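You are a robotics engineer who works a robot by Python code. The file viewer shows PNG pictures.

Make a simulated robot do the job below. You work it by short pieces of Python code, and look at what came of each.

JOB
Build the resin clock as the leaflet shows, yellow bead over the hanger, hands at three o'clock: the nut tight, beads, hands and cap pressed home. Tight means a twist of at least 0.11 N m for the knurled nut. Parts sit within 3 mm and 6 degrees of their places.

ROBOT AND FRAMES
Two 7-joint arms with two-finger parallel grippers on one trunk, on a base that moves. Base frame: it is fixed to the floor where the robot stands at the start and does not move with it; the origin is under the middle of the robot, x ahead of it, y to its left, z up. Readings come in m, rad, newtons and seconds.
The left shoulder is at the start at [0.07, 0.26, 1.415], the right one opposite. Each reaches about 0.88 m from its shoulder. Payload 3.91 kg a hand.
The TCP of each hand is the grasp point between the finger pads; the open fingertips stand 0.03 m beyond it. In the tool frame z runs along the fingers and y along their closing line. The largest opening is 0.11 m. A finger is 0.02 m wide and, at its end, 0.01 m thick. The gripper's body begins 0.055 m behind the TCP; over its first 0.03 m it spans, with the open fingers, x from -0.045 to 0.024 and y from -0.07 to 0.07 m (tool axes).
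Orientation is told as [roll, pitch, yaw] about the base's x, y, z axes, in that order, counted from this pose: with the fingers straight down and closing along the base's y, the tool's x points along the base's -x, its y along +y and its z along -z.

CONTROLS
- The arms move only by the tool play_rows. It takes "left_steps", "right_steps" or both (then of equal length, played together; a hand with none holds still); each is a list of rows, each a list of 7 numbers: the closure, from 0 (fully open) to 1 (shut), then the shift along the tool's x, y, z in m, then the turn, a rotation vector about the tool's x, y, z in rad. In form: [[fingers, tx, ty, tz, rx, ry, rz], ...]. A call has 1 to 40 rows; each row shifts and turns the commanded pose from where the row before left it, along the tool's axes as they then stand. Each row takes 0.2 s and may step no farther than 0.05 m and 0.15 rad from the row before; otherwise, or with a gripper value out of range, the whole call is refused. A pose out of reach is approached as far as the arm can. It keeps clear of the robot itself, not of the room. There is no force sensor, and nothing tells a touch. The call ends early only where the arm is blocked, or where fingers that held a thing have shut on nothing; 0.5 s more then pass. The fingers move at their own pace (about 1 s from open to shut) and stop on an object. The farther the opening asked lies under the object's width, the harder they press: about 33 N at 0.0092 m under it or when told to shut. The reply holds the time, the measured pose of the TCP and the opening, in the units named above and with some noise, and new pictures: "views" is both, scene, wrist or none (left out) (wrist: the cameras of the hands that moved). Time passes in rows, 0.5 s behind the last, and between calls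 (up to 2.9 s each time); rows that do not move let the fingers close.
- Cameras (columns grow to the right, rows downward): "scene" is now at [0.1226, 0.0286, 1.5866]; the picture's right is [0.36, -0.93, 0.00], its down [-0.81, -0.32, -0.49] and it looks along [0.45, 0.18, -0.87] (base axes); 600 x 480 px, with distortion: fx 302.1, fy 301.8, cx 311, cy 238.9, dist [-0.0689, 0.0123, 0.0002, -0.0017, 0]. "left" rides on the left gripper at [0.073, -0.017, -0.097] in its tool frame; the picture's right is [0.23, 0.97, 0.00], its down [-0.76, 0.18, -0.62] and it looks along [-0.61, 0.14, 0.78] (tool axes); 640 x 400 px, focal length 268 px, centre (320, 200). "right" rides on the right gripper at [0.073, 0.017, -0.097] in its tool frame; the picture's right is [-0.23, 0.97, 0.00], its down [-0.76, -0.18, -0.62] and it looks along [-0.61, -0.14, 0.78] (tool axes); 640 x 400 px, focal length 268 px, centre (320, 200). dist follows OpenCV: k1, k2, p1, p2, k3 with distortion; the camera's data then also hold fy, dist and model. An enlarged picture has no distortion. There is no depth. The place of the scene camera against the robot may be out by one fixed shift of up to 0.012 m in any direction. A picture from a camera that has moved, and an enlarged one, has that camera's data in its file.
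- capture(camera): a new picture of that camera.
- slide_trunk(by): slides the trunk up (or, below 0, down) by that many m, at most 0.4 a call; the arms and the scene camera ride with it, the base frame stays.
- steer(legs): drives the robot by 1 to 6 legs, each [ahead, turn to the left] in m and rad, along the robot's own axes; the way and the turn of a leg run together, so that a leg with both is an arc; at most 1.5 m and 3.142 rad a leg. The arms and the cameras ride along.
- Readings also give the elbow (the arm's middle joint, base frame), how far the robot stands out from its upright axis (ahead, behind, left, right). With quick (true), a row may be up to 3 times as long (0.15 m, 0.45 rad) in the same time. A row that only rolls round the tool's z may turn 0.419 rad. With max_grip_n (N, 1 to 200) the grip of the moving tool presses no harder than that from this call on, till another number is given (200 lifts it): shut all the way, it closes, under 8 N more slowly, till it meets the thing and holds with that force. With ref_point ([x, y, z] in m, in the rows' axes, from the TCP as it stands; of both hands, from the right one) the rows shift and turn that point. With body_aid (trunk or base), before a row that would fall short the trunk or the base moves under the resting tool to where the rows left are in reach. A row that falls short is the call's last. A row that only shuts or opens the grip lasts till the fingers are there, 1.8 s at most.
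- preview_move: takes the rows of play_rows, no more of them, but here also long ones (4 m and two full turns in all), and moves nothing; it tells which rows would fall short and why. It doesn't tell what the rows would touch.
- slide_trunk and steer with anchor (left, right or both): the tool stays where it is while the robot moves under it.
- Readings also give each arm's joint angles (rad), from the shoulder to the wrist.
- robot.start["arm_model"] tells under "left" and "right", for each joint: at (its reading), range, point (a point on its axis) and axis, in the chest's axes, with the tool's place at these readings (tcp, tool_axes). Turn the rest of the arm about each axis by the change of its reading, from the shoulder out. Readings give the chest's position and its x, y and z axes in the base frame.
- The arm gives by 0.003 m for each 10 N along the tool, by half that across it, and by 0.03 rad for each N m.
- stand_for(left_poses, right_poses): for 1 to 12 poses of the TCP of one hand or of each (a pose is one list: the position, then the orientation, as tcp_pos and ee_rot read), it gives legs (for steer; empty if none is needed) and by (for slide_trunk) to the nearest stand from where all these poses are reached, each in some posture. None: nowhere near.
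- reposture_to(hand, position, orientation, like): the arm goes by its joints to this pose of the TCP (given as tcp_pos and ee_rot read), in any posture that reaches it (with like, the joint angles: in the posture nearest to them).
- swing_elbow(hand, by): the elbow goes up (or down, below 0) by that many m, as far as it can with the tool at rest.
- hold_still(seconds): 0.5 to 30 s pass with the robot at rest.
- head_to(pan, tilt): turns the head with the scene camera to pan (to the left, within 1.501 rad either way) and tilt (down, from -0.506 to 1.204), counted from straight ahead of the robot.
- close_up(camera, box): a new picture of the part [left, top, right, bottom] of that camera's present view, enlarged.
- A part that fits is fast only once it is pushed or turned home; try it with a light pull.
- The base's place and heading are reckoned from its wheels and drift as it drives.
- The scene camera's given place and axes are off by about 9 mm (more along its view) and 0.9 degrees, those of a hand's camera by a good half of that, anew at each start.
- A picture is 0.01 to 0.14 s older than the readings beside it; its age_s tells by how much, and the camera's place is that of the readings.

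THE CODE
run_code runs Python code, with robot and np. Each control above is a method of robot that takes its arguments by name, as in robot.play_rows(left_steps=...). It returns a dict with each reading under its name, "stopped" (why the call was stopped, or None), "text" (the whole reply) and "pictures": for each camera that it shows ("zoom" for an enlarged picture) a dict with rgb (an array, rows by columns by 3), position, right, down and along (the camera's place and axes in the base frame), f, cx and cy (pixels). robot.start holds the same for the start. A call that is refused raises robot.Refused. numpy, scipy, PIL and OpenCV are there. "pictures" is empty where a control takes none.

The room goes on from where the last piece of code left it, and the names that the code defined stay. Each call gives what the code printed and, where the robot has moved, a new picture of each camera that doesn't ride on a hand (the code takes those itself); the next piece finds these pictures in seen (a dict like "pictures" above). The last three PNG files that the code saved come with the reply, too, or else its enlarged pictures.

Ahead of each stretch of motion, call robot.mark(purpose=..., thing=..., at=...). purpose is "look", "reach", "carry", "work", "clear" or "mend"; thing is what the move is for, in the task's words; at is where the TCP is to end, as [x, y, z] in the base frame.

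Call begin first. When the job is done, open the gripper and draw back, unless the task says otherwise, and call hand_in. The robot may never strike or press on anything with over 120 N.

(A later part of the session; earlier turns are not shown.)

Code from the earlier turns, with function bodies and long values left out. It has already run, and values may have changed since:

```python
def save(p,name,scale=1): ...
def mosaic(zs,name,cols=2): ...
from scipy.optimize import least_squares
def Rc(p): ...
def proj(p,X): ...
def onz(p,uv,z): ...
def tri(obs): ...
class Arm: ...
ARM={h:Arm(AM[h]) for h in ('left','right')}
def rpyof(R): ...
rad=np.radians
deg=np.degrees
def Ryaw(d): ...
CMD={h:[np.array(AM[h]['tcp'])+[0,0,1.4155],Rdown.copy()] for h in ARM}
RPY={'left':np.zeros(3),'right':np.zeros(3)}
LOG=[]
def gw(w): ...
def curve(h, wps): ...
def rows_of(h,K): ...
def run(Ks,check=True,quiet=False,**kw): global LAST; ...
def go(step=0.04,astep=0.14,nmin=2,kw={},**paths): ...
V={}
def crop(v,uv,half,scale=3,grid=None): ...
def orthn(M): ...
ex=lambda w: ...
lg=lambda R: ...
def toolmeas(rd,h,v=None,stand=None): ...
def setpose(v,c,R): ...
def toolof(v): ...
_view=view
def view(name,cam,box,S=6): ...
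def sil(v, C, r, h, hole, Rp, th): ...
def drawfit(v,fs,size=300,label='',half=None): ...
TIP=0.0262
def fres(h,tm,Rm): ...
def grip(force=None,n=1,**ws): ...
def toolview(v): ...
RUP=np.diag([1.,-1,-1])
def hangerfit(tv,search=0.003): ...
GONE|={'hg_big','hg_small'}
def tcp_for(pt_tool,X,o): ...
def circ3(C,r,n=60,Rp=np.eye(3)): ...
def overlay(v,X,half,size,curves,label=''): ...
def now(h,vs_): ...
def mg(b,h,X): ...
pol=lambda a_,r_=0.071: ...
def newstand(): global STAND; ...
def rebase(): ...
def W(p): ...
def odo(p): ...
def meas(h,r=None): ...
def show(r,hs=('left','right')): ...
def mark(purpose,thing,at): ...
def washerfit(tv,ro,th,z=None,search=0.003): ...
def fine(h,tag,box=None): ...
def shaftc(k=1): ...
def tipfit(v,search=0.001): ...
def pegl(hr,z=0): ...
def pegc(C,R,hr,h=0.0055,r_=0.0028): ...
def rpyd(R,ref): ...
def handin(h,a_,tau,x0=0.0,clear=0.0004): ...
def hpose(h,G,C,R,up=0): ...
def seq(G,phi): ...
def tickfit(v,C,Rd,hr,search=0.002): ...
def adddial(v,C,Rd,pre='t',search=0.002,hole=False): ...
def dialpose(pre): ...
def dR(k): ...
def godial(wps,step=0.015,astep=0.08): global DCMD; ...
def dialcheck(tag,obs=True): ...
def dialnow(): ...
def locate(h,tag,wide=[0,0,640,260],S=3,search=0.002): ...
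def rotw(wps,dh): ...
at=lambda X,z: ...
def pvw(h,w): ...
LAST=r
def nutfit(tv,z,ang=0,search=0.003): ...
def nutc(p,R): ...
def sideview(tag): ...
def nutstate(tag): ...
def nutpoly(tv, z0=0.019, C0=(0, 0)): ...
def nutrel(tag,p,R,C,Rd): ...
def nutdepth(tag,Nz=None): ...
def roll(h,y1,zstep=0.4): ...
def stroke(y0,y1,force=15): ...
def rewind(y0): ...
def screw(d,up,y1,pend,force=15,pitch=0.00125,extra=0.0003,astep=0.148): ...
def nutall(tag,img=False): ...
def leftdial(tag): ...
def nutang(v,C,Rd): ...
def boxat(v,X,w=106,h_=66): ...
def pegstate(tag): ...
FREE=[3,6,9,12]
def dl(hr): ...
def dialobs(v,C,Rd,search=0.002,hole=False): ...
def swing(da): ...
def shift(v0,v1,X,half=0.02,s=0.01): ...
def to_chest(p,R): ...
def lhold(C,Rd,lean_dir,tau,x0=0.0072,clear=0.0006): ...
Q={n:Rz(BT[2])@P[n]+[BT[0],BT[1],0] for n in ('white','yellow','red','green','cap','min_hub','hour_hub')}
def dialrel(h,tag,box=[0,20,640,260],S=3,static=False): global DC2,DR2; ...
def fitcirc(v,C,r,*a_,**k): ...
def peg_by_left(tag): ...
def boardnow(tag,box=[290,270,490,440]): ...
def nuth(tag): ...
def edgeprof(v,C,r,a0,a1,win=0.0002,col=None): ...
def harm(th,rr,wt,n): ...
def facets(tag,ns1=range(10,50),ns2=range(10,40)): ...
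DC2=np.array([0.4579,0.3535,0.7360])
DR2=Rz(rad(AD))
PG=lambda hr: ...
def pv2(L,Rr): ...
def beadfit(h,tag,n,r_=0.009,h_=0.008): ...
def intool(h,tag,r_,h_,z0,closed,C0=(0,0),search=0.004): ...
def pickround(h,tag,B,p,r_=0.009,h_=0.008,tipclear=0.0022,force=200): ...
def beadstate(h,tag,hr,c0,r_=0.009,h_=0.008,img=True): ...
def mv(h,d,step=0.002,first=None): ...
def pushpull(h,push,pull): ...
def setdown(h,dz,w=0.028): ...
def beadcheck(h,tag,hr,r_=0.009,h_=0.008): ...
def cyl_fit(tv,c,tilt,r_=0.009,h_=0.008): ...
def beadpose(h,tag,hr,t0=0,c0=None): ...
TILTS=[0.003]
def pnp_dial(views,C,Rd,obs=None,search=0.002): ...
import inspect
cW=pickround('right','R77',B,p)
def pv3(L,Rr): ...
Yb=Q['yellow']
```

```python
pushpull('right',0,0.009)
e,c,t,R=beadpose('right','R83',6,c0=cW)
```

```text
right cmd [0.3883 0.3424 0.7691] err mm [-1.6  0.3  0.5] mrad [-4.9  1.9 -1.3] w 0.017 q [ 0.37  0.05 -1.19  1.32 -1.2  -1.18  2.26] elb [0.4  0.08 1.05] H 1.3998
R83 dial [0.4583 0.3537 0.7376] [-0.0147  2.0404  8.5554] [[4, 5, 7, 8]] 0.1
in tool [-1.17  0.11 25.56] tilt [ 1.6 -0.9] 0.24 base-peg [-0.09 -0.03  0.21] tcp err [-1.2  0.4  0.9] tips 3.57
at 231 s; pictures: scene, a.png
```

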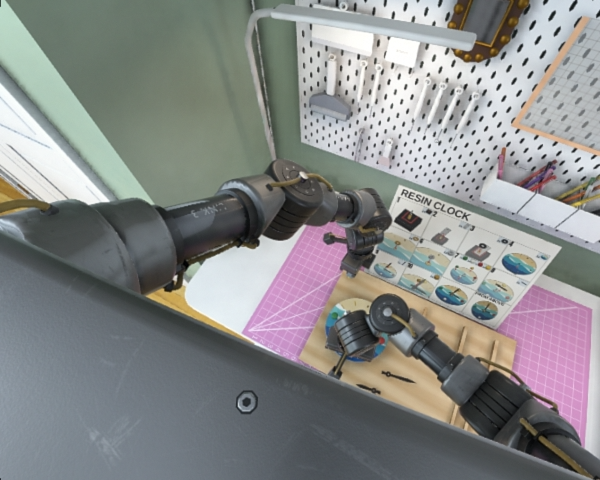

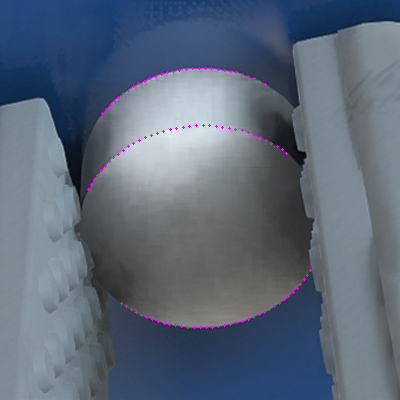

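```python
mv('right',[0,0,-0.0037],step=0.003)
mark('reach','yellow bead',at(Yb,0.737))
go(left=[(at(Yb,0.757),None,0.03)],step=0.012)
B,p,R=beadfit('left','L54','yellow')
_=dialrel('right','R84')
```

```text
right cmd [0.3883 0.3424 0.7654] err mm [-0.8  0.8  0.7] mrad [-4.9 -2.9 -3.3] w 0.017 q [ 0.38  0.05 -1.2   1.31 -1.17 -1.18  2.25] elb [0.4  0.08 1.05] H 1.3989
left cmd [0.5889 0.461  0.757 ] err mm [ 0.4 -2.4  0.8] mrad [-2.2  2.8 -8.6] w 0.0292 q [ 0.95 -0.21 -2.1   0.43 -0.87  0.05  0.62] elb [0.43 0.51 1.18] H 1.3988
yellow [0.5882 0.4614 0.7128] 17.89 1.0 vs map [-0.7068  0.4477  0.    ] tcp err [ 0.5992 -3.2556  1.0746]
R84 dial [0.4587 0.3543 0.7361] [-0.0224  0.3081  8.5443] [[4, 5, 7, 8]] 0.1
at 233 s; pictures: scene, a.png
```

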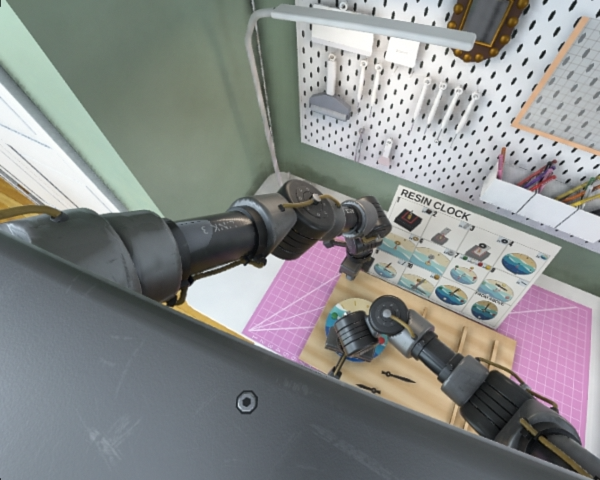

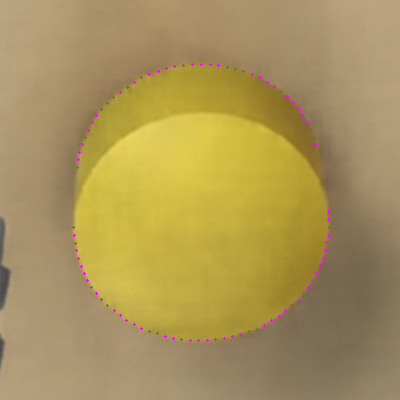

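```python
e=p-CMD['left'][0];T=at(B,0.7085+0.002+TIP)-e;print(T)
c=curve('left',[(at(T,T[2]+0.012),None,None),(T,None,None)]);K=np.array([c(s) for s in np.linspace(0,1,6)[1:]])
print(robot.preview_move(left_steps=rows_of('left',K))['text'])
for dz in (0.005,0.01,0.02,0.03): print(dz,pvw('left',[(T-[0,0,dz],None,None)]))
print(robot.start['arm_model']['left'] if False else '')
for l in LOG[-12:]: print(np.round(l[1]['left_joint angles'],2),l[1]['chest position'][2])
```

```text
[0.5876 0.4647 0.7356]
every row is in reach
0.005 ('ok', None)
0.01 ('ok', None)
0.02 ('ok', None)
0.03 ('ok', None)

[ 1.01 -0.14 -2.05  0.63 -0.9  -0.04  0.69] 1.3984
[ 1.01 -0.14 -2.05  0.64 -0.9  -0.04  0.69] 1.3978
[ 1.01 -0.14 -2.05  0.64 -0.9  -0.04  0.69] 1.3978
[ 1.01 -0.14 -2.05  0.64 -0.9  -0.04  0.69] 1.3978
[ 1.01 -0.14 -2.05  0.63 -0.9  -0.04  0.69] 1.3981
[ 1.01 -0.14 -2.05  0.63 -0.9  -0.04  0.69] 1.3981
[ 1.01 -0.14 -2.05  0.63 -0.9  -0.04  0.69] 1.3981
[ 1.01 -0.14 -2.05  0.63 -0.9  -0.04  0.69] 1.3981
[ 1.01 -0.14 -2.05  0.63 -0.9  -0.04  0.69] 1.4008
[ 1.01 -0.14 -2.05  0.63 -0.9  -0.04  0.69] 1.3998
[ 1.01 -0.14 -2.05  0.63 -0.9  -0.04  0.69] 1.3989
[ 0.95 -0.21 -2.1   0.43 -0.87  0.05  0.62] 1.3988
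at 233 s; pictures: scene
```

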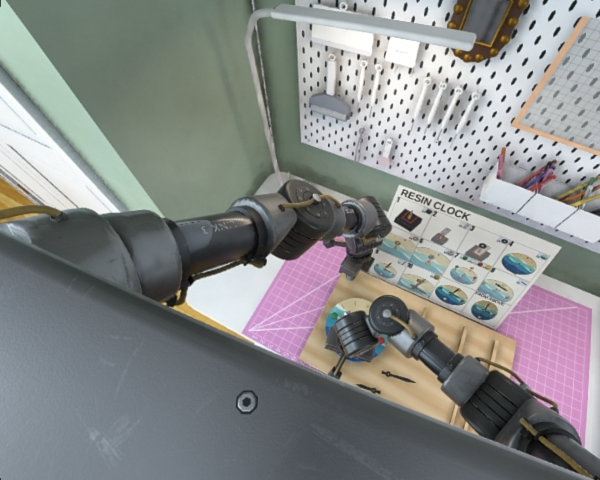

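```python
print(list(LOG[-1][1].keys()))
for i in range(1,len(LOG)):
    a_,b_=LOG[i-1][1],LOG[i][1];dH=b_['chest position'][2]-a_['chest position'][2]
    if abs(dH)>0.004:
        s=''
        for h in ('left','right'):
            s+=' %s cmd dz %.1f meas dz %.1f'%(h,1000*(LOG[i][0][h][0][2]-LOG[i-1][0][h][0][2]),1000*(toolmeas(b_,h)[0][2]-toolmeas(a_,h)[0][2]))
        print(i,round(1000*dH,1),s,np.round([b_['left_joint angles'][3],b_['right_joint angles'][3]],2))
```

```text
['stopped', 'text', 'time_s', 'left_tcp_pos', 'left_ee_rot', 'left_width', 'left_joint angles', 'left_elbow', 'right_tcp_pos', 'right_ee_rot', 'right_width', 'right_joint angles', 'right_elbow', "left joints allow a turn about the tool's z of", 'trunk travel left (down, up)', 'robot x, y, heading', 'stands out', 'chest position', 'chest axes', 'head pan, tilt']
10 -35.5  left cmd dz -98.0 meas dz -99.1 right cmd dz -35.0 meas dz -35.9 [0.76 1.66]
37 19.8  left cmd dz 20.0 meas dz 21.0 right cmd dz -45.0 meas dz -43.9 [1.16 1.02]
at 233 s; pictures: none, as the robot has not moved
```

```python
AM=robot.start['arm_model']['left']
A=ARM['left'];q0=np.array(LAST['left_joint angles']);p0,R0=A.fk(q0);Cc=orthn(np.array(LAST['chest axes']).T)
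print(AM['range'],AM['slides'])
for dz in (0,-0.005,-0.01,-0.015,-0.0214,-0.03):
    d=Cc.T@np.array([-0.0013,0.0037,dz])
    s=least_squares(lambda q:np.r_[(A.fk(q)[0]-p0-d)*1000,lg(A.fk(q)[1]@R0.T)*200,(q-q0)*0.05],q0)
    print(dz,np.round(s.x,2),np.round(s.fun[:6],2))
```

```text
[[-1.15192, 2.96706], [-0.40143, 2.56563], [-2.56563, 2.56563], [0.03491, 2.51327], [-1.46608, 1.46608], [-2.00713, 2.00713], [-3.00197, 3.00197]] [False, False, False, False, False, False, False]
0 [ 0.96 -0.19 -2.1   0.47 -0.87  0.03  0.63] [ 0. -0. -0.  0.  0. -0.]
-0.005 [ 0.93 -0.22 -2.12  0.39 -0.86  0.07  0.61] [-0.  0.  0. -0. -0.  0.]
-0.01 [ 0.91 -0.26 -2.21  0.31 -0.83  0.15  0.63] [-0.  0.  0. -0. -0. -0.]
-0.015 [ 0.9  -0.28 -2.37  0.28 -0.77  0.27  0.74] [-0.  0.  0. -0. -0. -0.]
-0.0214 [ 0.89 -0.31 -2.56  0.27 -0.68  0.38  0.9 ] [-0.  0.  0. -0. -0. -0.]
-0.03 [ 0.87 -0.32 -2.81  0.25 -0.53  0.5   1.11] [-0.  0.  0. -0. -0. -0.]
at 233 s; pictures: none, as the robot has not moved
```

```python
r=go(left=[(at(T,0.7415),None,None)],step=0.005);show(r,['right'])
pm,Rm=meas('left');c_,c2=intool('left','L55',0.009,0.008,pm[2]-0.7085-0.004,False)
print(pm+Rm@c_,pm+Rm@c2)
```

```text
left cmd [0.5876 0.4647 0.7415] err mm [ 0.7 -2.5  1. ] mrad [-0.2  4.3 -8.7] w 0.0292 q [ 0.9  -0.3  -2.45  0.26 -0.74  0.32  0.8 ] elb [0.41 0.48 1.16] H 1.4006
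right cmd [0.3883 0.3424 0.7654] err mm [-1.4  0.2  0.6] mrad [-5.4 -0.5 -3. ] w 0.017 q [ 0.38  0.05 -1.21  1.31 -1.16 -1.17  2.24] elb [0.4  0.08 1.05] H 1.4006
L55 at z0 [-0.7  -0.56 29.96] d 17.965 1.0 by size [-0.84 -0.52 30.21]
[0.5877 0.4614 0.7125] [0.5877 0.4612 0.7123]
at 234 s; pictures: scene, a.png
```

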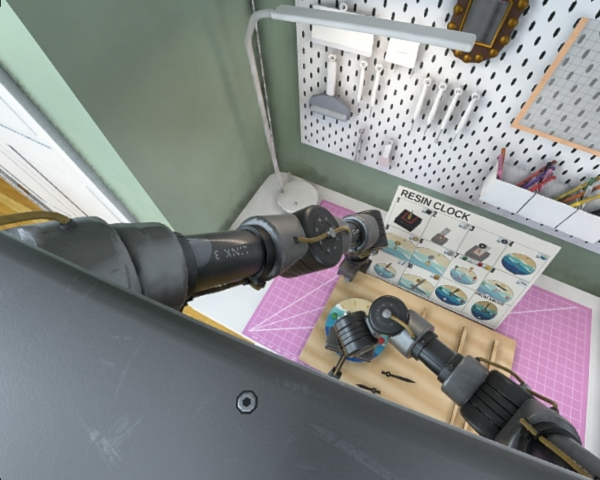

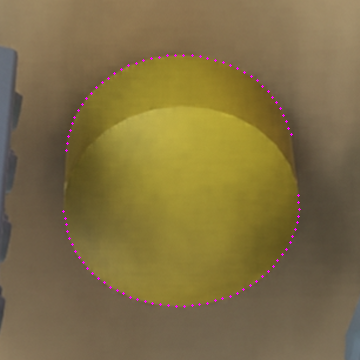

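```python
r=mv('left',[-0.0004,-0.0007,-0.0056],step=0.003);show(r,['right'])
pm,Rm=meas('left');c_,c2=intool('left','L56',0.009,0.008,pm[2]-0.7085-0.004,False)
if c2[2]<0.0259 and abs(c2[0])<0.0015:
    grip(200,left=0.0)
    cY,_=intool('left','L57',0.009,0.008,c2[2],True,(c2[0],0),0.0015)
```

```text
left cmd [0.5872 0.464  0.7359] err mm [-0.4 -3.8  1.9] mrad [-1.8  4.3 -8.4] w 0.0292 q [ 0.88 -0.31 -2.52  0.25 -0.7   0.36  0.86] elb [0.41 0.48 1.15] H 1.4005
right cmd [0.3883 0.3424 0.7654] err mm [-1.2  0.7  1.9] mrad [-5.1 -0.8 -2.3] w 0.017 q [ 0.38  0.05 -1.2   1.31 -1.18 -1.17  2.25] elb [0.4  0.09 1.05] H 1.4005
L56 at z0 [-0.59  1.62 25.26] d 18.193 1.0 by size [ 0.21  1.36 23.97]
left cmd [0.5872 0.464  0.7359] err mm [ 0.2 -3.5  2.3] mrad [-1.7  3.6 -8.5] w 0.0169 q [ 0.88 -0.31 -2.52  0.25 -0.7   0.36  0.86] elb [0.41 0.48 1.16] H 1.4006
L57 at z0 [ 0.36 -0.17 23.97] d 17.944 0.94 by size [ 0.13 -0.1  24.34]
at 236 s; pictures: scene, a.png
```

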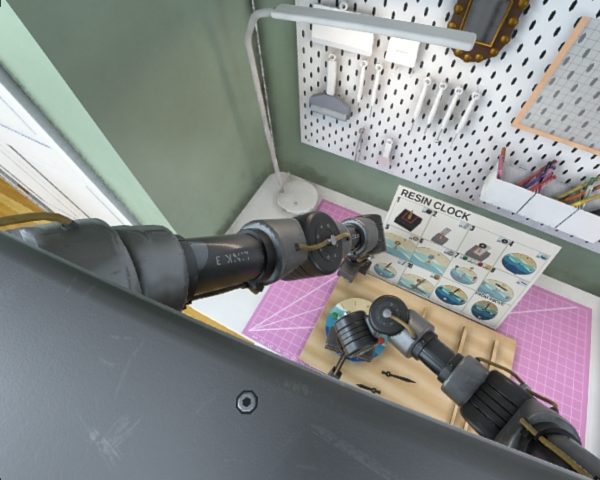

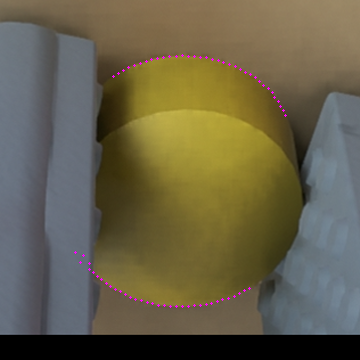

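```python
cY=np.array([0.0002,-0.0001,0.0243]);yl=-160
P12=PG(12);pp=CMD['left'][0].copy()
T=tcp_for(cY+[0,0,0.004],P12+[0,0,0.010],yl)
wp=[(at(pp,0.765),-88,None),([0.572,0.43,0.787],-125,None),(at(T+[0.006,0.008,0],0.787),yl+3,None),(T,yl,None)]
print(pvw('left',wp))
mark('carry','yellow bead',T-[0,0,0.010])
r=go(left=wp,step=0.02);show(r,['right'])
FREE[:]=[];GONE.add('yellow');TILTS[0]=0.01
e=beadstate('left','L58',12,cY)
_=dialrel('right','R85')
```

```text
('ok', None)
left cmd [0.5287 0.3647 0.7743] err mm [-0.6 -2.2  0.5] mrad [ 3.9  1.6 -2. ] w 0.0165 q [ 0.99 -0.22 -2.14  0.88 -0.91 -0.19 -0.3 ] elb [0.44 0.51 1.19] H 1.3996
right cmd [0.3883 0.3424 0.7654] err mm [-1.2 -0.1  0.1] mrad [-5.  -0.5 -2.4] w 0.017 q [ 0.38  0.05 -1.2   1.31 -1.17 -1.17  2.25] elb [0.4  0.09 1.05] H 1.3996
L58 dial [0.4578 0.3536 0.7353] [-0.0199  0.3568  8.4651] [[8, 10, 11]] 0.2
L58 at z0 [ 0.22 -0.09 24.3 ] d 17.966 0.86 by size [ 0.08 -0.04 24.53]
base of part - foot of peg (mm) [ 0.32 -1.78 11.67] tcp err [-0.52 -2.68  0.55] tips above dial 13.77
R85 dial [0.4587 0.3535 0.7359] [-0.0189  0.1988  8.4648] [[4, 5, 7, 8]] 0.2
at 240 s; pictures: scene, a.png
```

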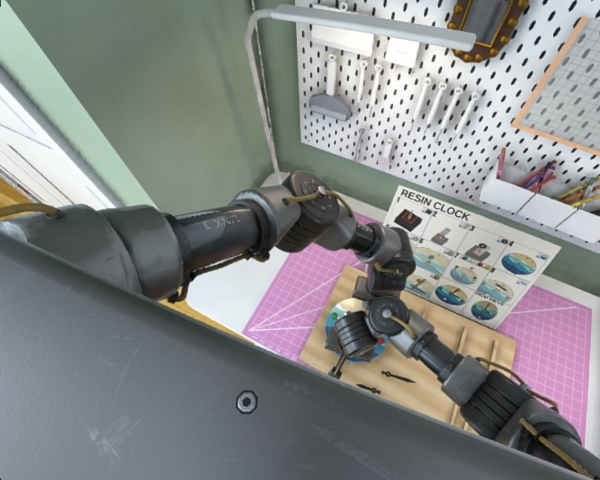

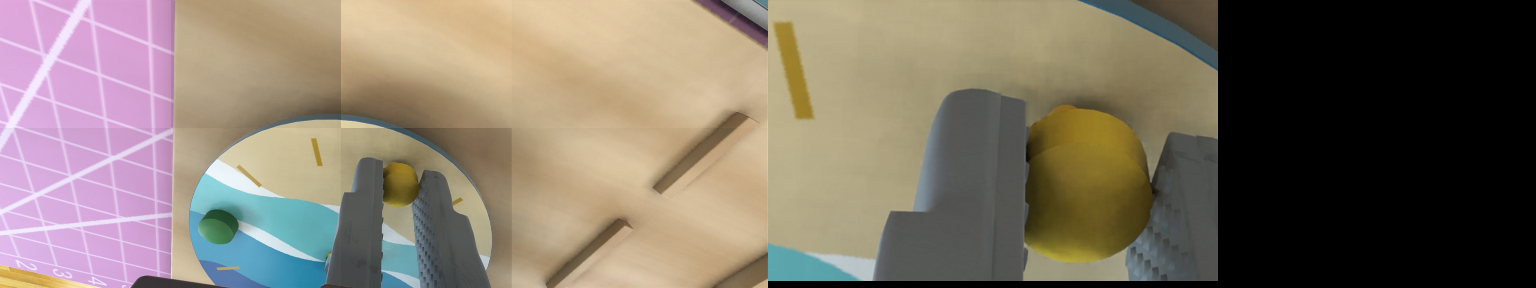

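```python
mv('left',[-0.0003,0.0017,-0.0047],step=0.003)
e=beadstate('left','L59',12,cY)
```

```text
left cmd [0.5284 0.3664 0.7696] err mm [-0.6 -2.9  1.1] mrad [ 2.8  0.4 -2.4] w 0.0165 q [ 0.98 -0.22 -2.14  0.86 -0.9  -0.18 -0.31] elb [0.44 0.51 1.18] H 1.3996
L59 dial [0.4584 0.3529 0.7361] [-0.1445  0.2337  8.4439] [[8, 10, 11]] 0.2
L59 at z0 [ 0.23 -0.09 24.3 ] d 17.979 0.93 by size [ 0.14 -0.06 24.44]
base of part - foot of peg (mm) [-0.67  0.28  6.64] tcp err [-0.64 -3.06  1.17] tips above dial 8.74
at 241 s; pictures: scene, a.png
```

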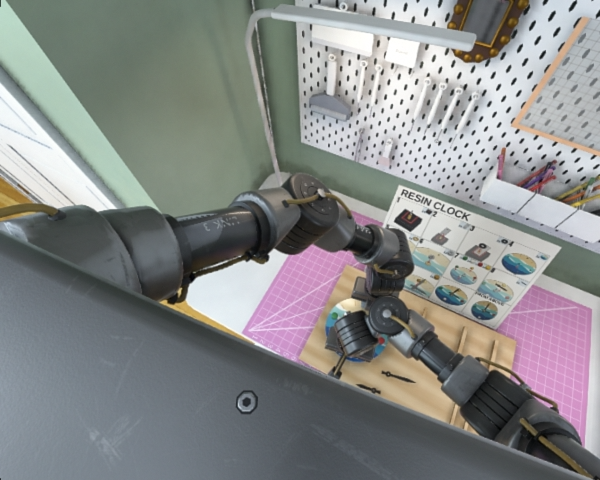

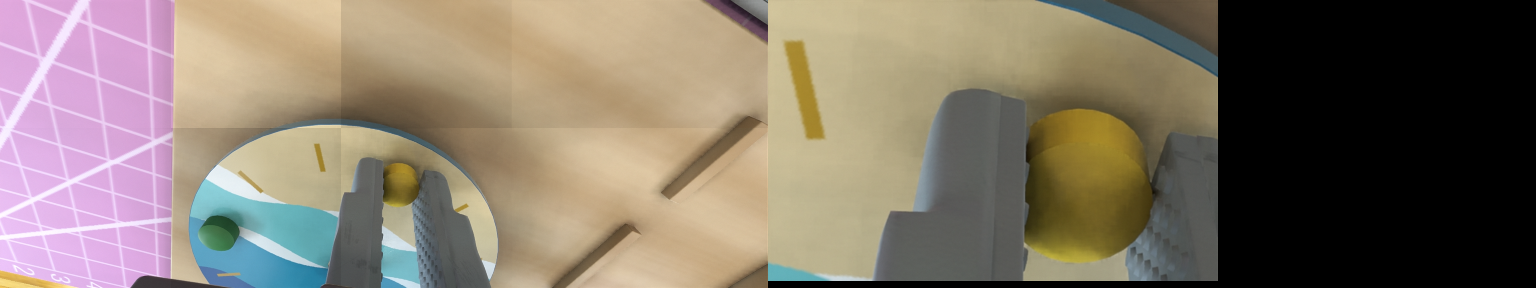

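```python
mark('work','yellow bead',CMD['left'][0]-[0,0,0.007])
mv('left',[0.0006,-0.00025,-0.004],step=0.002,first=-0.0007)
e,c,t,R=beadpose('left','L60',12,c0=cY)
```

```text
left cmd [0.529  0.3662 0.7656] err mm [-0.9 -3.1  0.9] mrad [ 4.1  1.5 -2.3] w 0.0165 q [ 0.96 -0.22 -2.09  0.82 -0.92 -0.22 -0.37] elb [0.43 0.51 1.18] H 1.3991
L60 dial [0.4579 0.353  0.7355] [-0.0252  0.2489  8.3256] [[8, 10, 11]] 0.1
in tool [ 0.21 -0.08 24.31] tilt [0.5 0.4] 0.23 base-peg [ 0.08 -0.05  3.  ] tcp err [-0.9 -3.2  0.9] tips 5.12
at 242 s; pictures: scene, a.png
```

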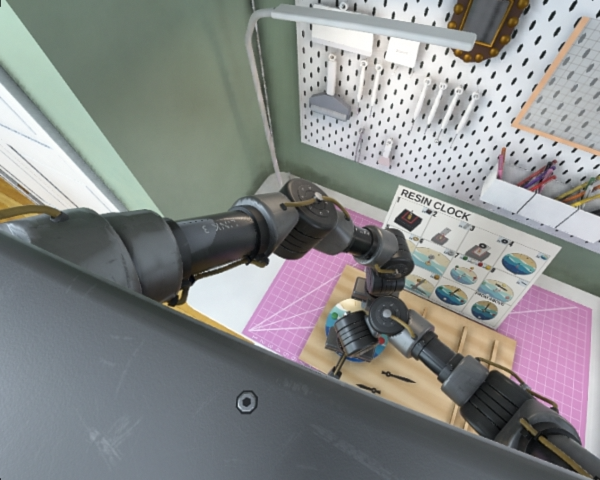

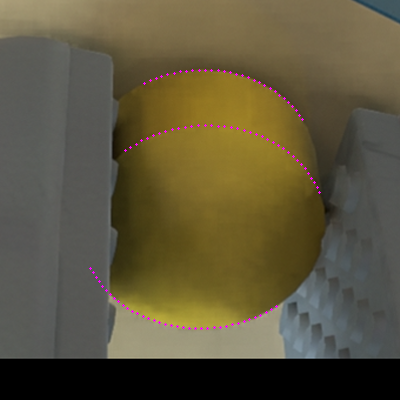

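```python
pl=CMD['left'][0].copy();pr=CMD['right'][0].copy()
go(left=[(pl+[0,0,-0.0078],None,None)],right=[(pr+[0,0,-0.0022],None,None)],step=0.0025)
TILTS[0]=0.02
e,c,t,R=beadpose('left','L61',12,c0=cY)
_=dialrel('right','R86')
```

```text
left cmd [0.529  0.3662 0.7578] err mm [ 1.1 -2.5  7.1] mrad [ 5.1  0.7 -3.7] w 0.0165 q [ 0.95 -0.23 -2.09  0.79 -0.91 -0.2  -0.39] elb [0.43 0.5  1.18] H 1.4005
right cmd [0.3883 0.3424 0.7632] err mm [0.6 0.7 3.5] mrad [-4.  -4.  -3.3] w 0.0167 q [ 0.38  0.05 -1.2   1.31 -1.16 -1.17  2.24] elb [0.4  0.09 1.05] H 1.4005
L61 dial [0.4595 0.3532 0.7361] [0.0319 0.014  8.3363] [[10, 11]] 0.0
in tool [ 0.09 -0.06 24.48] tilt [0.2 0.4] 0.23 base-peg [ 0.11 -0.08  0.06] tcp err [ 0.8 -3.   6.9] tips 2.34
R86 dial [0.4603 0.3539 0.7366] [-0.0531  0.258   8.318 ] [[4, 5, 7, 8]] 0.1
at 243 s; pictures: scene, a.png
```

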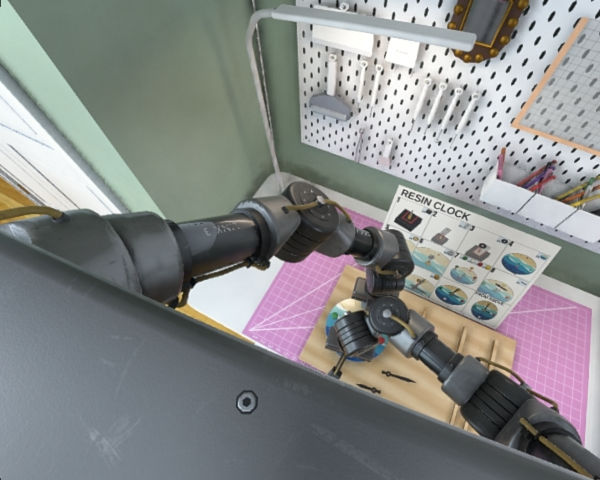

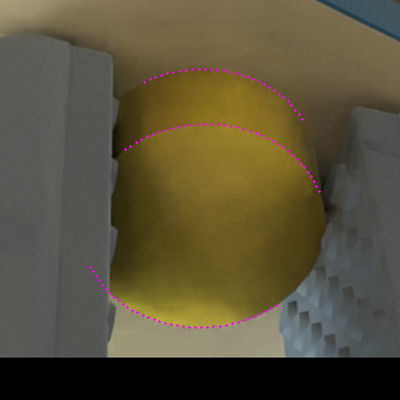

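```python
pl=CMD['left'][0].copy();pr=CMD['right'][0].copy()
kl=lambda z:np.r_[pl+[0,0,z],RPY['left'],1.0]
kr=lambda z,g:np.r_[pr+[0,0,z],RPY['right'],g]
g=gw(0.028)
run({'left':np.array([kl(0.003),kl(0.0055),kl(0.0058),kl(0.006),kl(0.008),kl(0.0097)]),'right':np.array([kr(0.001,1),kr(0.0022,1),kr(0.0022,g),kr(0.0022,g),kr(0.0022,g),kr(0.0022,g)])})
e,c,t,R=beadpose('left','L62',12,c0=cY)
beadcheck('right','R87',6)
```

```text
left cmd [0.529  0.3662 0.7675] err mm [-1.2 -3.2 -0.3] mrad [ 2.6  0.3 -2.5] w 0.0164 q [ 0.96 -0.22 -2.09  0.83 -0.92 -0.22 -0.37] elb [0.43 0.51 1.18] H 1.4001
right cmd [0.3883 0.3424 0.7654] err mm [-0.9  1.1  2. ] mrad [-3.3 -1.2 -3.5] w 0.0278 q [ 0.37  0.05 -1.2   1.31 -1.18 -1.18  2.25] elb [0.4  0.08 1.05] H 1.4001
L62 dial [0.4575 0.3527 0.737 ] [ 0.5049 -0.9562  8.3311] [[8, 10, 11]] 0.2
in tool [-0.04  0.01 24.71] tilt [0.6 0.4] 0.24 base-peg [ 0.1  -0.17 -0.11] tcp err [-1.1 -3.4 -0.7] tips 2.41
R87 dial [0.4584 0.3537 0.7372] [ 0.6418 -0.8085  8.2909] [[4, 5, 8]] 0.2
bead vs place [-0.22 -0.03  0.24] [-0.08 -0.03  0.  ]
at 245 s; pictures: scene, a.png, b.png
```

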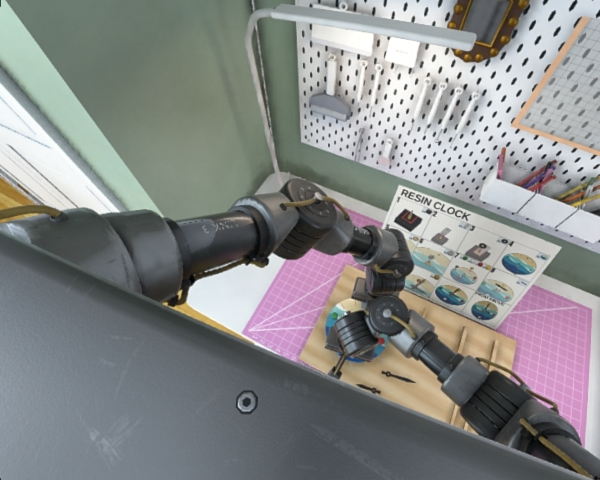

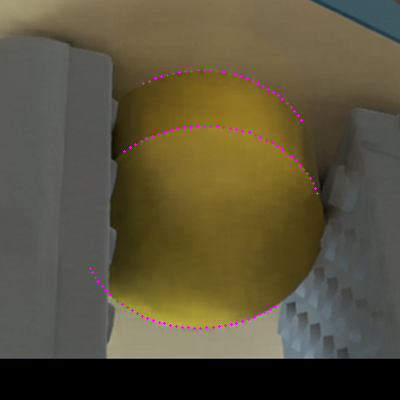

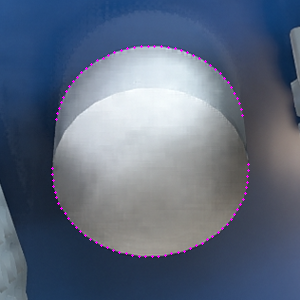

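```python
mark('clear','yellow bead',CMD['left'][0])
setdown('left',0.0022)
TILTS[0]=0.003
beadcheck('left','L63',12)
p,R,C,Rd=dialrel('right','R88')
w=V['R88w'];ims=[]
for n,tg in (('hour_hub','R88h'),('min_hub','R88m')):
    cap0=robot.capture(camera='right')['pictures']['right']
    uv=(proj(w,Q[n])-[w['cx'],w['cy']])/w['f']*268+[320,200];print(uv)
    box=[int(uv[0]-100),max(0,int(uv[1]-33)),int(uv[0]+100),max(66,int(uv[1]+33))]
    v=view(tg,'right',box);setpose(v,w['position'],Rc(w));ims.append(v['rgb'])
mosaic(ims,'a.png',1)
```

```text
left cmd [0.529  0.3662 0.7653] err mm [ 0.5 -2.1  1.5] mrad [ 1.7  2.4 -2.2] w 0.0277 q [ 0.96 -0.22 -2.09  0.81 -0.92 -0.21 -0.38] elb [0.43 0.51 1.18] H 1.4001
L63 dial [0.4583 0.3532 0.7361] [-0.0144  0.0103  8.2424] [[8, 10, 11]] 0.2
bead vs place [ 0.22 -0.06  0.33] [ 0.04 -0.16 -0.  ]
R88 dial [0.4589 0.3542 0.7366] [ 0.0329 -0.0452  8.2939] [[4, 5, 8]] 0.6
[117.9702  64.7894]
[134.6996 158.0586]
at 246 s; pictures: scene, b.png, a.png
```

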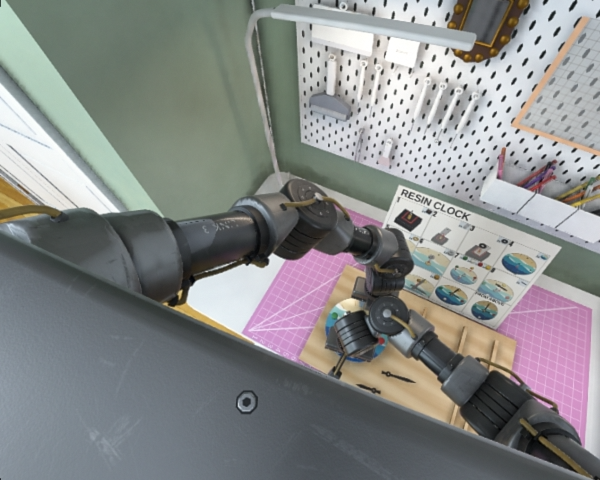

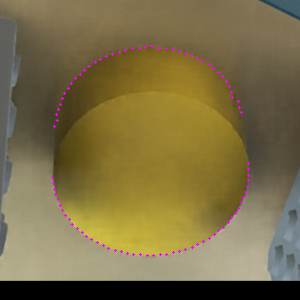

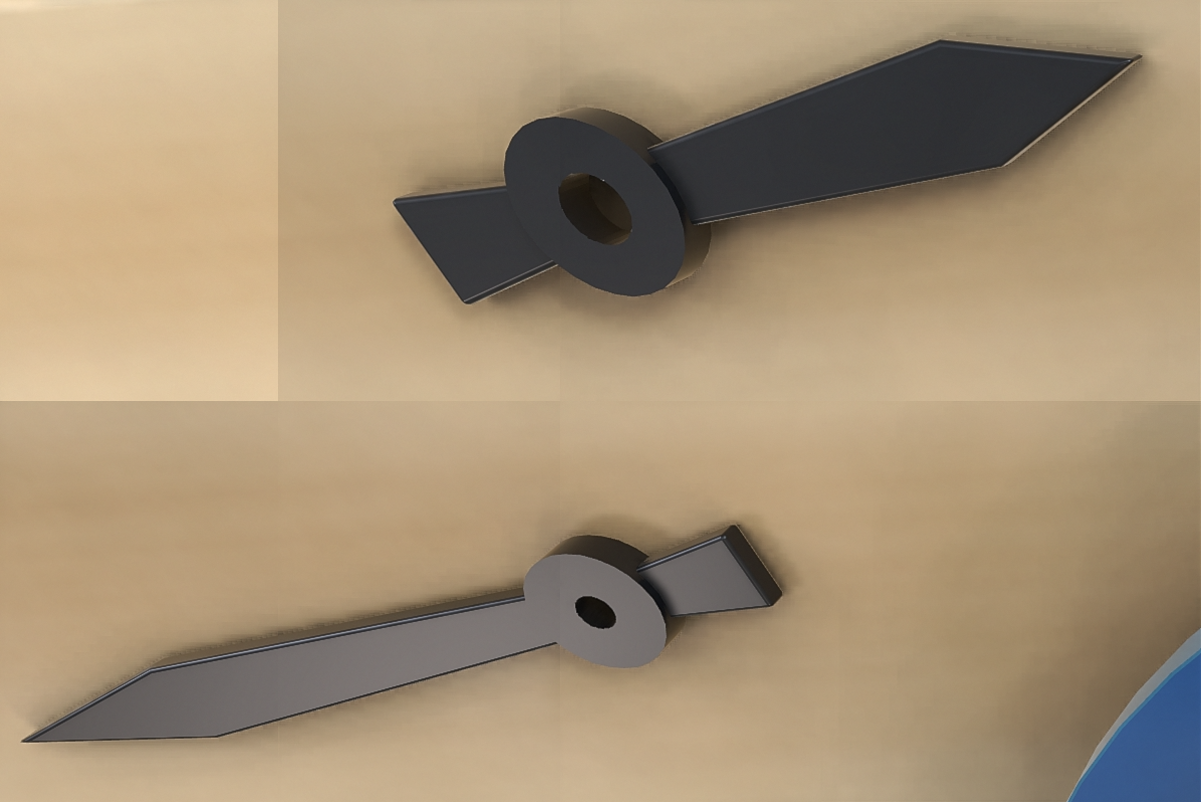

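```python
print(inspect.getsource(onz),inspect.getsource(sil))
vh,vm=V['R88h'],V['R88m']
for v,n,pts in ((vh,'hour_hub',[(1141,57),(941,41),(1004,166),(394,201),(468,303)]),(vm,'min_hub',[(22,340),(152,268),(219,336),(725,133),(770,206)])):
    f=fitcirc(v,at(Q[n],0.7105),0.007,0.004,False,0.003);print(n,f['C'],f['r'],f['inl'])
    for z in (0.709,0.7105):
        X=np.array([onz(v,u,z) for u in pts]);d=X-f['C'];print(z,np.round(1000*np.linalg.norm(d[:,:2],axis=1),1),np.round(deg(np.arctan2(d[:,1],d[:,0])),1))
SH=np.r_[DC2[:2]-0.00025*DR2[:2,0],0.7596]
pr=CMD['right'][0].copy();Hh=Q['hour_hub'];Mh=Q['min_hub']
for y0,y1 in ((-69,99),(111,279),(111,-81)):
    print('hour',y0,y1,pvw('right',[(at(pr,0.785),20,None),(at(Hh,0.775),y0,None),(at(Hh,0.735),y0,None)]),pvw('right',[(at(pr,0.785),20,None),(at(Hh,0.775),y0,None),(at(Hh,0.735),y0,None),(at(Hh,0.79),y0,None),(at(SH-[0.05,0.05,0],0.80),y1,None)]))
```

```text
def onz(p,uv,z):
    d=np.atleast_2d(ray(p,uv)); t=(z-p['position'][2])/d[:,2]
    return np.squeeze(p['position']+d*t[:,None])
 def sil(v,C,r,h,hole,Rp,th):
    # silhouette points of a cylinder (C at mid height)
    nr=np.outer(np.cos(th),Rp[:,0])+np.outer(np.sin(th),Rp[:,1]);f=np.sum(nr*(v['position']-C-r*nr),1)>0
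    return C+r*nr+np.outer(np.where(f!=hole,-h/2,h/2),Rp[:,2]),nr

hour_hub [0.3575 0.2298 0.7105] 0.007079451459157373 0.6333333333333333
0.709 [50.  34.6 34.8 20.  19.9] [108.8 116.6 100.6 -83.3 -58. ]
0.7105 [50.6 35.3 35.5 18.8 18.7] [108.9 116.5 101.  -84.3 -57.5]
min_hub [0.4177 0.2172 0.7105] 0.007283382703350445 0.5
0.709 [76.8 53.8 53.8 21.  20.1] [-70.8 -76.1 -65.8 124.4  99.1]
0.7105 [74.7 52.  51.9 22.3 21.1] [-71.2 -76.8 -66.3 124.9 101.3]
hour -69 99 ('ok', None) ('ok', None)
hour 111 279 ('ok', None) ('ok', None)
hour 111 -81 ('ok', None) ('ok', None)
at 246 s; pictures: scene
```

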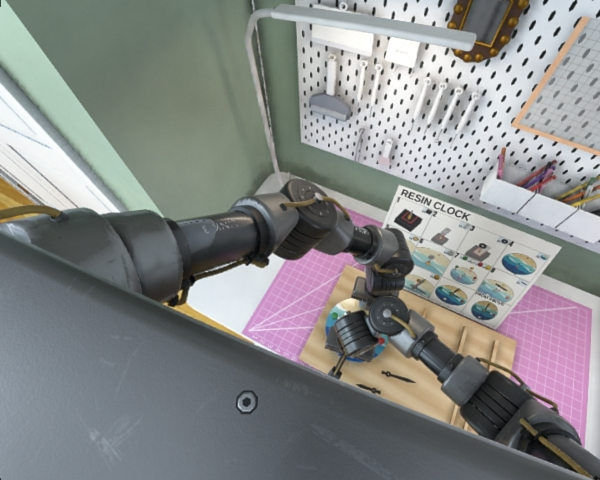

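```python
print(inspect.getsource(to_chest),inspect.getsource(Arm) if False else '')
A=ARM['right'];rg=np.array(robot.start['arm_model']['right']['range']);print(rg)
q0=np.array(LAST['right_joint angles']);p0,R0=A.fk(q0);pw,Rw=meas('right')
Cw=Rw@R0.T
def track(A,rg,q0,p0,pw,Cw,path):
    q=q0.copy()
    for X,y in path:
        pt=p0+Cw.T@(X-pw);Rt=Cw.T@Ryaw(y)
        s=least_squares(lambda z:np.r_[(A.fk(z)[0]-pt)*100,lg(A.fk(z)[1]@Rt.T)*20,(z-q)*0.1],np.clip(q,rg[:,0]+0.11,rg[:,1]-0.11),bounds=(rg[:,0]+0.1,rg[:,1]-0.1));q=s.x
    return q,np.abs(s.fun[:6]).max()
for y0,y1 in ((-71,99),(109,279)):
    P=[(pw+(at(Hh,0.736)-pw)*s,20+(y0-20)*s) for s in np.linspace(0,1,12)]
    print(y0,*[np.round(x,2) for x in track(A,rg,q0,p0,pw,Cw,P)])
    P+=[(at(Hh,0.736)+(at(SH,0.775)-at(Hh,0.736))*s,y0+(y1-y0)*s) for s in np.linspace(0,1,20)]
    print(y1,*[np.round(x,2) for x in track(A,rg,q0,p0,pw,Cw,P)])
```

```text
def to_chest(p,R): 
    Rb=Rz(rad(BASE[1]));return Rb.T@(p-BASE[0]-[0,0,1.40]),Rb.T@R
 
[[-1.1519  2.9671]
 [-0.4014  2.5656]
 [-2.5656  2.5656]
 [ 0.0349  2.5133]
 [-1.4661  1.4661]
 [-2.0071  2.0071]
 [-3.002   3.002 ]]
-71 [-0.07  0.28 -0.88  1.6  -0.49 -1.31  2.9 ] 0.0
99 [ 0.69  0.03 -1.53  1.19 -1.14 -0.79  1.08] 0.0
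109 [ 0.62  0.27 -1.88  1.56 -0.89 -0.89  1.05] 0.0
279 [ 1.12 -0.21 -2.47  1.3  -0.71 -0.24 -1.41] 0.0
at 246 s; pictures: none, as the robot has not moved
```

```python
Hh=np.array([0.3575,0.2298,0.7105]);Q['hour_hub']=Hh
pl=CMD['left'][0].copy();pr=CMD['right'][0].copy()
L=[(pl+[0,0,0.02],None,None),([0.535,0.42,0.81],-150,None),([0.48,0.59,0.85],-120,0.03)]
Rr=[(pr+[0,0,0.016],None,None),([0.372,0.29,0.785],-15,0.026),(at(Hh,0.772),-68,None),(at(Hh,0.754),-71,0.026)]
print(pvw('left',L),pvw('right',Rr))
mark('reach','hour hand',at(Hh,0.7355))
go(left=L,right=Rr)
v=view('R89','right',[240,20,400,200],S=4);p,R=toolof(v);print(p-CMD['right'][0])
mosaic([v['rgb']],'a.png',1)
```

```text
('ok', None) ('ok', None)
left cmd [0.48 0.59 0.85] err mm [ 1.7 -1.8  2.7] mrad [ 0.4  1.6 -2.9] w 0.0305 q [ 1.09  0.47 -1.85  1.55 -1.05 -0.41  0.22] elb [0.38 0.76 1.23] H 1.4002
right cmd [0.3575 0.2298 0.754 ] err mm [-1.6 -0.6  1.7] mrad [-1.5  2.7 -0.4] w 0.0247 q [-0.17  0.24 -0.78  1.69 -0.28 -1.4   2.61] elb [ 0.24 -0.04  1.03] H 1.4002
[-0.0015 -0.0005  0.0019]
at 252 s; pictures: scene, a.png
```

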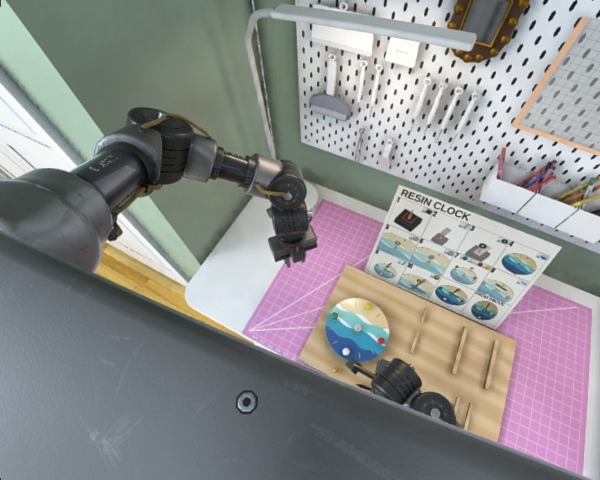

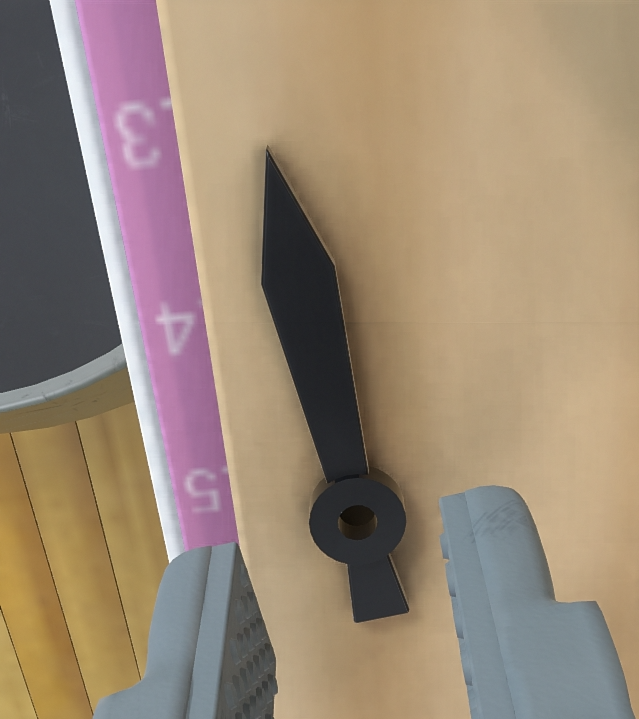

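```python
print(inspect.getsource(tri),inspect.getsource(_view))
v=V['R89'];v2=view('R89f','right',[276,118,382,184]);setpose(v2,v['position'],Rc(v))
A_=[(1141,57),(941,41),(1004,166),(394,201),(468,303),(595,207)]
B_=[(268,146),(261,285),(335,265),(355,622),(409,611),(357.5,522)]
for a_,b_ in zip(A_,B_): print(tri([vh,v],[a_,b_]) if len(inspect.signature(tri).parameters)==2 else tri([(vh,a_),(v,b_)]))
save(crop(v2,proj(v2,Hh),110,4),'a.png')
```

```text
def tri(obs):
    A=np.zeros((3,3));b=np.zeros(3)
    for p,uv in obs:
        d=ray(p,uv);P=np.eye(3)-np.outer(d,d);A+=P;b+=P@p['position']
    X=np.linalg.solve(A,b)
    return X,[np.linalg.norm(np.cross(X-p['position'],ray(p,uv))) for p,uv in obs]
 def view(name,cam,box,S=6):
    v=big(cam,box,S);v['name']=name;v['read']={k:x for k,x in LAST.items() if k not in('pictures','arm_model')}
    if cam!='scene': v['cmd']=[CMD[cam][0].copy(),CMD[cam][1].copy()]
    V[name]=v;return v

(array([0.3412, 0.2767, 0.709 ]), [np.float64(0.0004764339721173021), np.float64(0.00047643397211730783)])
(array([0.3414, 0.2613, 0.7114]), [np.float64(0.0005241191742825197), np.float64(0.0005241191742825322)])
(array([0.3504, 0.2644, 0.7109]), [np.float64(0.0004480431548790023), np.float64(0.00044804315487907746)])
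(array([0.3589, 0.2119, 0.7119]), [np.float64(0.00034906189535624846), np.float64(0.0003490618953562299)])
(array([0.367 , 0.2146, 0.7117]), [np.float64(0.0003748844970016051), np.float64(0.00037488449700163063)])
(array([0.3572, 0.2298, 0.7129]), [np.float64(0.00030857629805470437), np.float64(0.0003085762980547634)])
at 252 s; pictures: a.png
```

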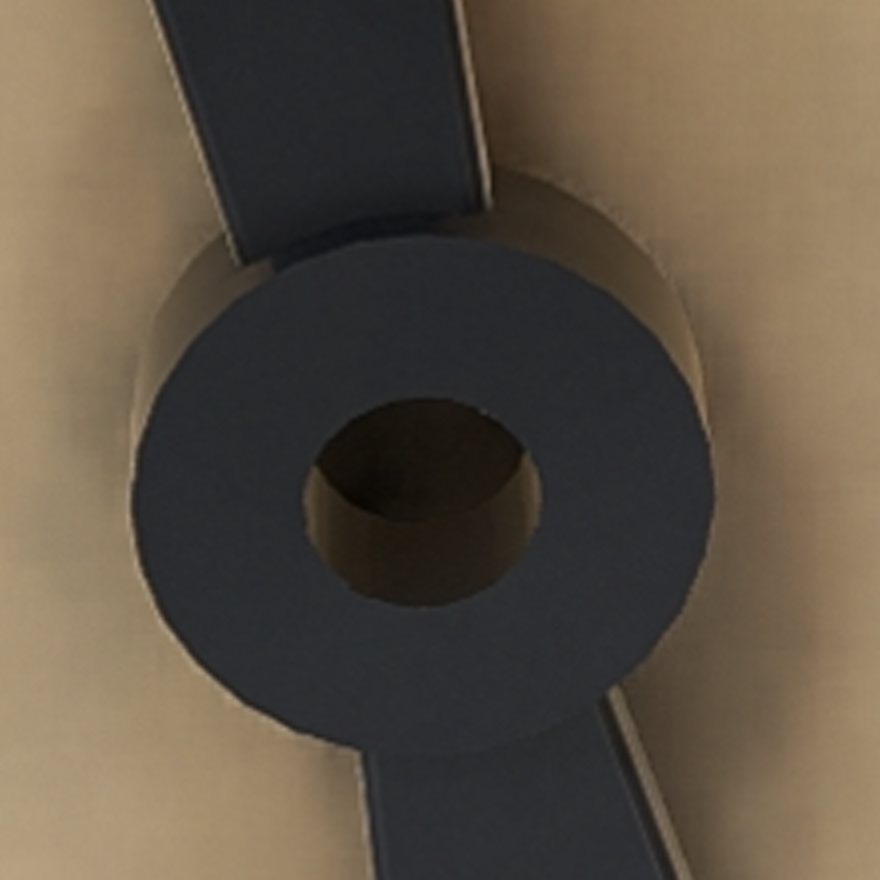

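```python
def hubfit(v,C,ang,Rp=None,rh=0.00285,search=0.0015,closed=False):
    # top face circles; ang = blade direction (deg) in plane axes
    arc=[(ang+38,ang+142),(ang+218,ang+322)] if not closed else [(ang+35,ang+60),(ang+120,ang+148),(ang+212,ang+240),(ang+300,ang+325)]
    g=fitcirc(v,C,rh,0,False,search,Rp,win=0.0003)
    f=fitcirc(v,g['C'],0.007,0,False,0,Rp,arc=arc,win=0.00025)
    return f,g
C0=onz(v,(357.5,522),0.7127)
f,g=hubfit(v2,C0,109,search=0.0005)
print(f['C'],2000*f['r'],f['inl'],g['C'],2000*g['r'],g['inl'])
gb=fitcirc(v2,g['C']-[0,0,0.004],g['r'],0,False,0.0005,arc=[(289-55,289+55)],win=0.0003,fixr=True);print(gb['C'])
d=gb['C']-v2['position'];s=(g['C']-v2['position'])[:2]@d[:2]/(d[:2]@d[:2]);print('bottom',v2['position']+s*d)
for z in (0.709,0.7095,0.710): X=onz(v,(268,146),z);d=X-g['C'];print(z,1000*np.linalg.norm(d[:2]),deg(np.arctan2(d[1],d[0])))
mosaic([drawfit(v2,[f,g,gb],600)],'a.png',1)
print(p,R)
```

```text
[0.357  0.2293 0.7127] 14.04866015914082 1.0 [0.357  0.2292 0.7127] 5.677964307287359 0.9222222222222223
[0.357  0.2294 0.7087]
bottom [0.357  0.2292 0.7084]
0.709 49.76026850830523 108.90147949634743
0.7095 49.84784041902845 108.84959722029987
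0.71 49.935453059618624 108.7978969587363
[0.356  0.2293 0.7559] [[-0.3246  0.9458 -0.0034]
 [ 0.9458  0.3246 -0.0019]
 [-0.0007 -0.0039 -1.    ]]
at 252 s; pictures: a.png
```

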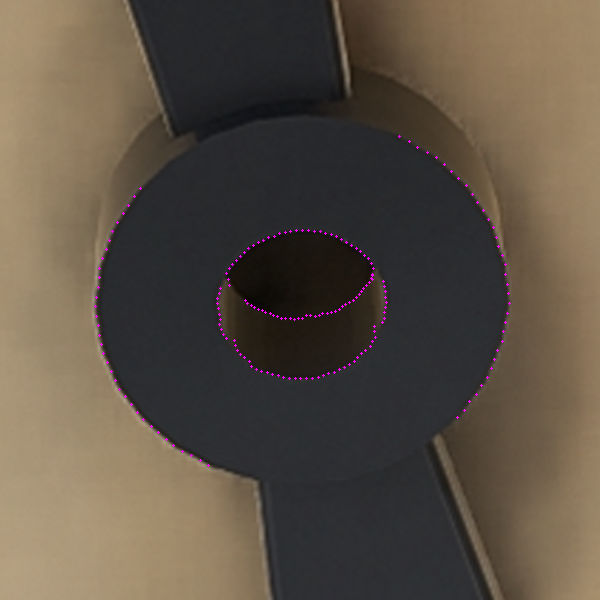

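```python
Ht=v2['position']+(g['C']-v2['position'])*0.007/f['r'];print(Ht)
ang=108.85;ax=np.array([-np.sin(rad(ang)),np.cos(rad(ang)),0])
Rg=ex(rad(2.0)*ax)@Ryaw(ang-180);o=deg(np.array(rpyof(Rg)));print(o)
e=p-CMD['right'][0]
T=at(Ht,0.7132)-Rg@[0,0,0.0222]-e*[1,1,0.5]
go(right=[(T+[0,0,0.010],o,None),(T+[0,0,0.0012],o,None)],step=0.007)
def hubtool(tag,c0,closed,rh=0.00285,search=0.002,h='right'):
    v=fine(h,tag,[272,130,378,196]);tv=toolview(v);cam=tv['position']
    f,g=hubfit(tv,c0,0,RUP,rh,search,closed)
    c=cam+((f['C']+g['C'])/2-cam)*0.007/f['r']
    print(tag,'hub',np.round(1000*f['C'],2),round(2000*f['r'],3),round(f['inl'],2),'hole',np.round(1000*g['C'],2),round(2000*g['r'],3),round(g['inl'],2),'by size',np.round(1000*c,2))
    mosaic([drawfit(tv,[f,g],500,half=130)],'a.png',1);return c
c=hubtool('R90',[0,0,0.024],False,search=0.003)
```

```text
[0.357  0.2295 0.7132]
[  0.    -2.   -71.15]
right cmd [0.3582 0.2307 0.7356] err mm [-0.9 -0.4  2. ] mrad [-1.2  1.1 -0.9] w 0.0247 q [-0.13  0.24 -0.87  1.61 -0.16 -1.37  2.58] elb [ 0.25 -0.04  1.03] H 1.4006
R90 hub [ 0.34 -0.6  24.  ] 13.858 0.96 hole [ 0.29 -0.61 24.  ] 5.51 0.92 by size [-0.44 -0.75 25.23]
at 253 s; pictures: scene, a.png
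```

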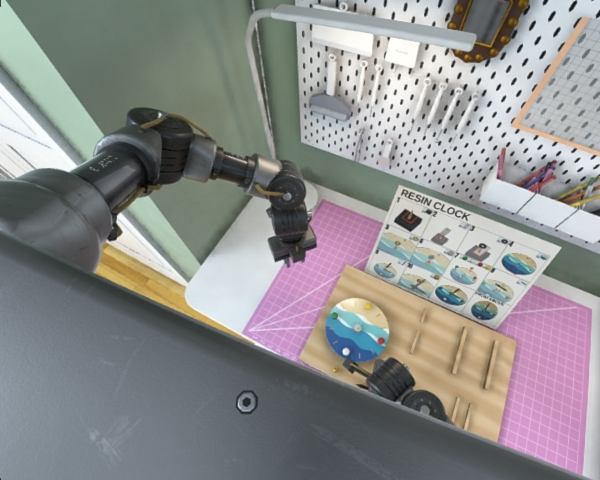

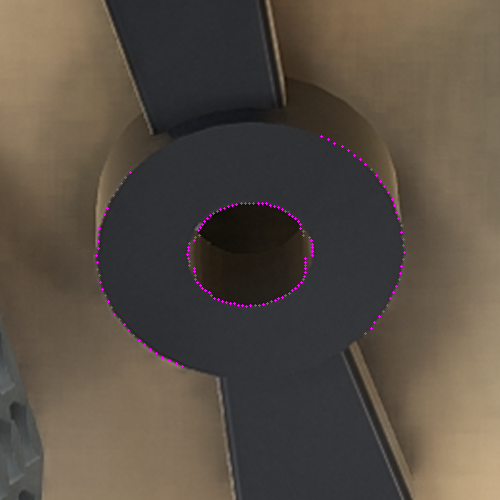

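```python
Rt=CMD['right'][1]
mv('right',Rt@[-0.0002,-0.0007,0.0024],step=0.002)
c=hubtool('R91',[0,0,0.0224],False,search=0.002)
if c[2]<0.0232 and abs(c[0])<0.001:
    grip(200,right=0.0)
    cH=hubtool('R92',[c[0],0,c[2]],True,search=0.001)
    v=view('R92b','right',[240,20,400,200],S=4);mosaic([v['rgb']],'b.png',1)
```

```text
right cmd [0.3576 0.2302 0.7333] err mm [-0.8  0.4  2.7] mrad [-2.1  0.7 -0.1] w 0.0247 q [-0.13  0.24 -0.88  1.6  -0.16 -1.36  2.58] elb [ 0.25 -0.04  1.03] H 1.4006
R91 hub [ 0.35 -0.42 22.4 ] 13.892 0.96 hole [ 0.32 -0.43 22.4 ] 5.534 0.94 by size [-0.24 -0.53 23.33]
at 253 s; pictures: scene, a.png
```

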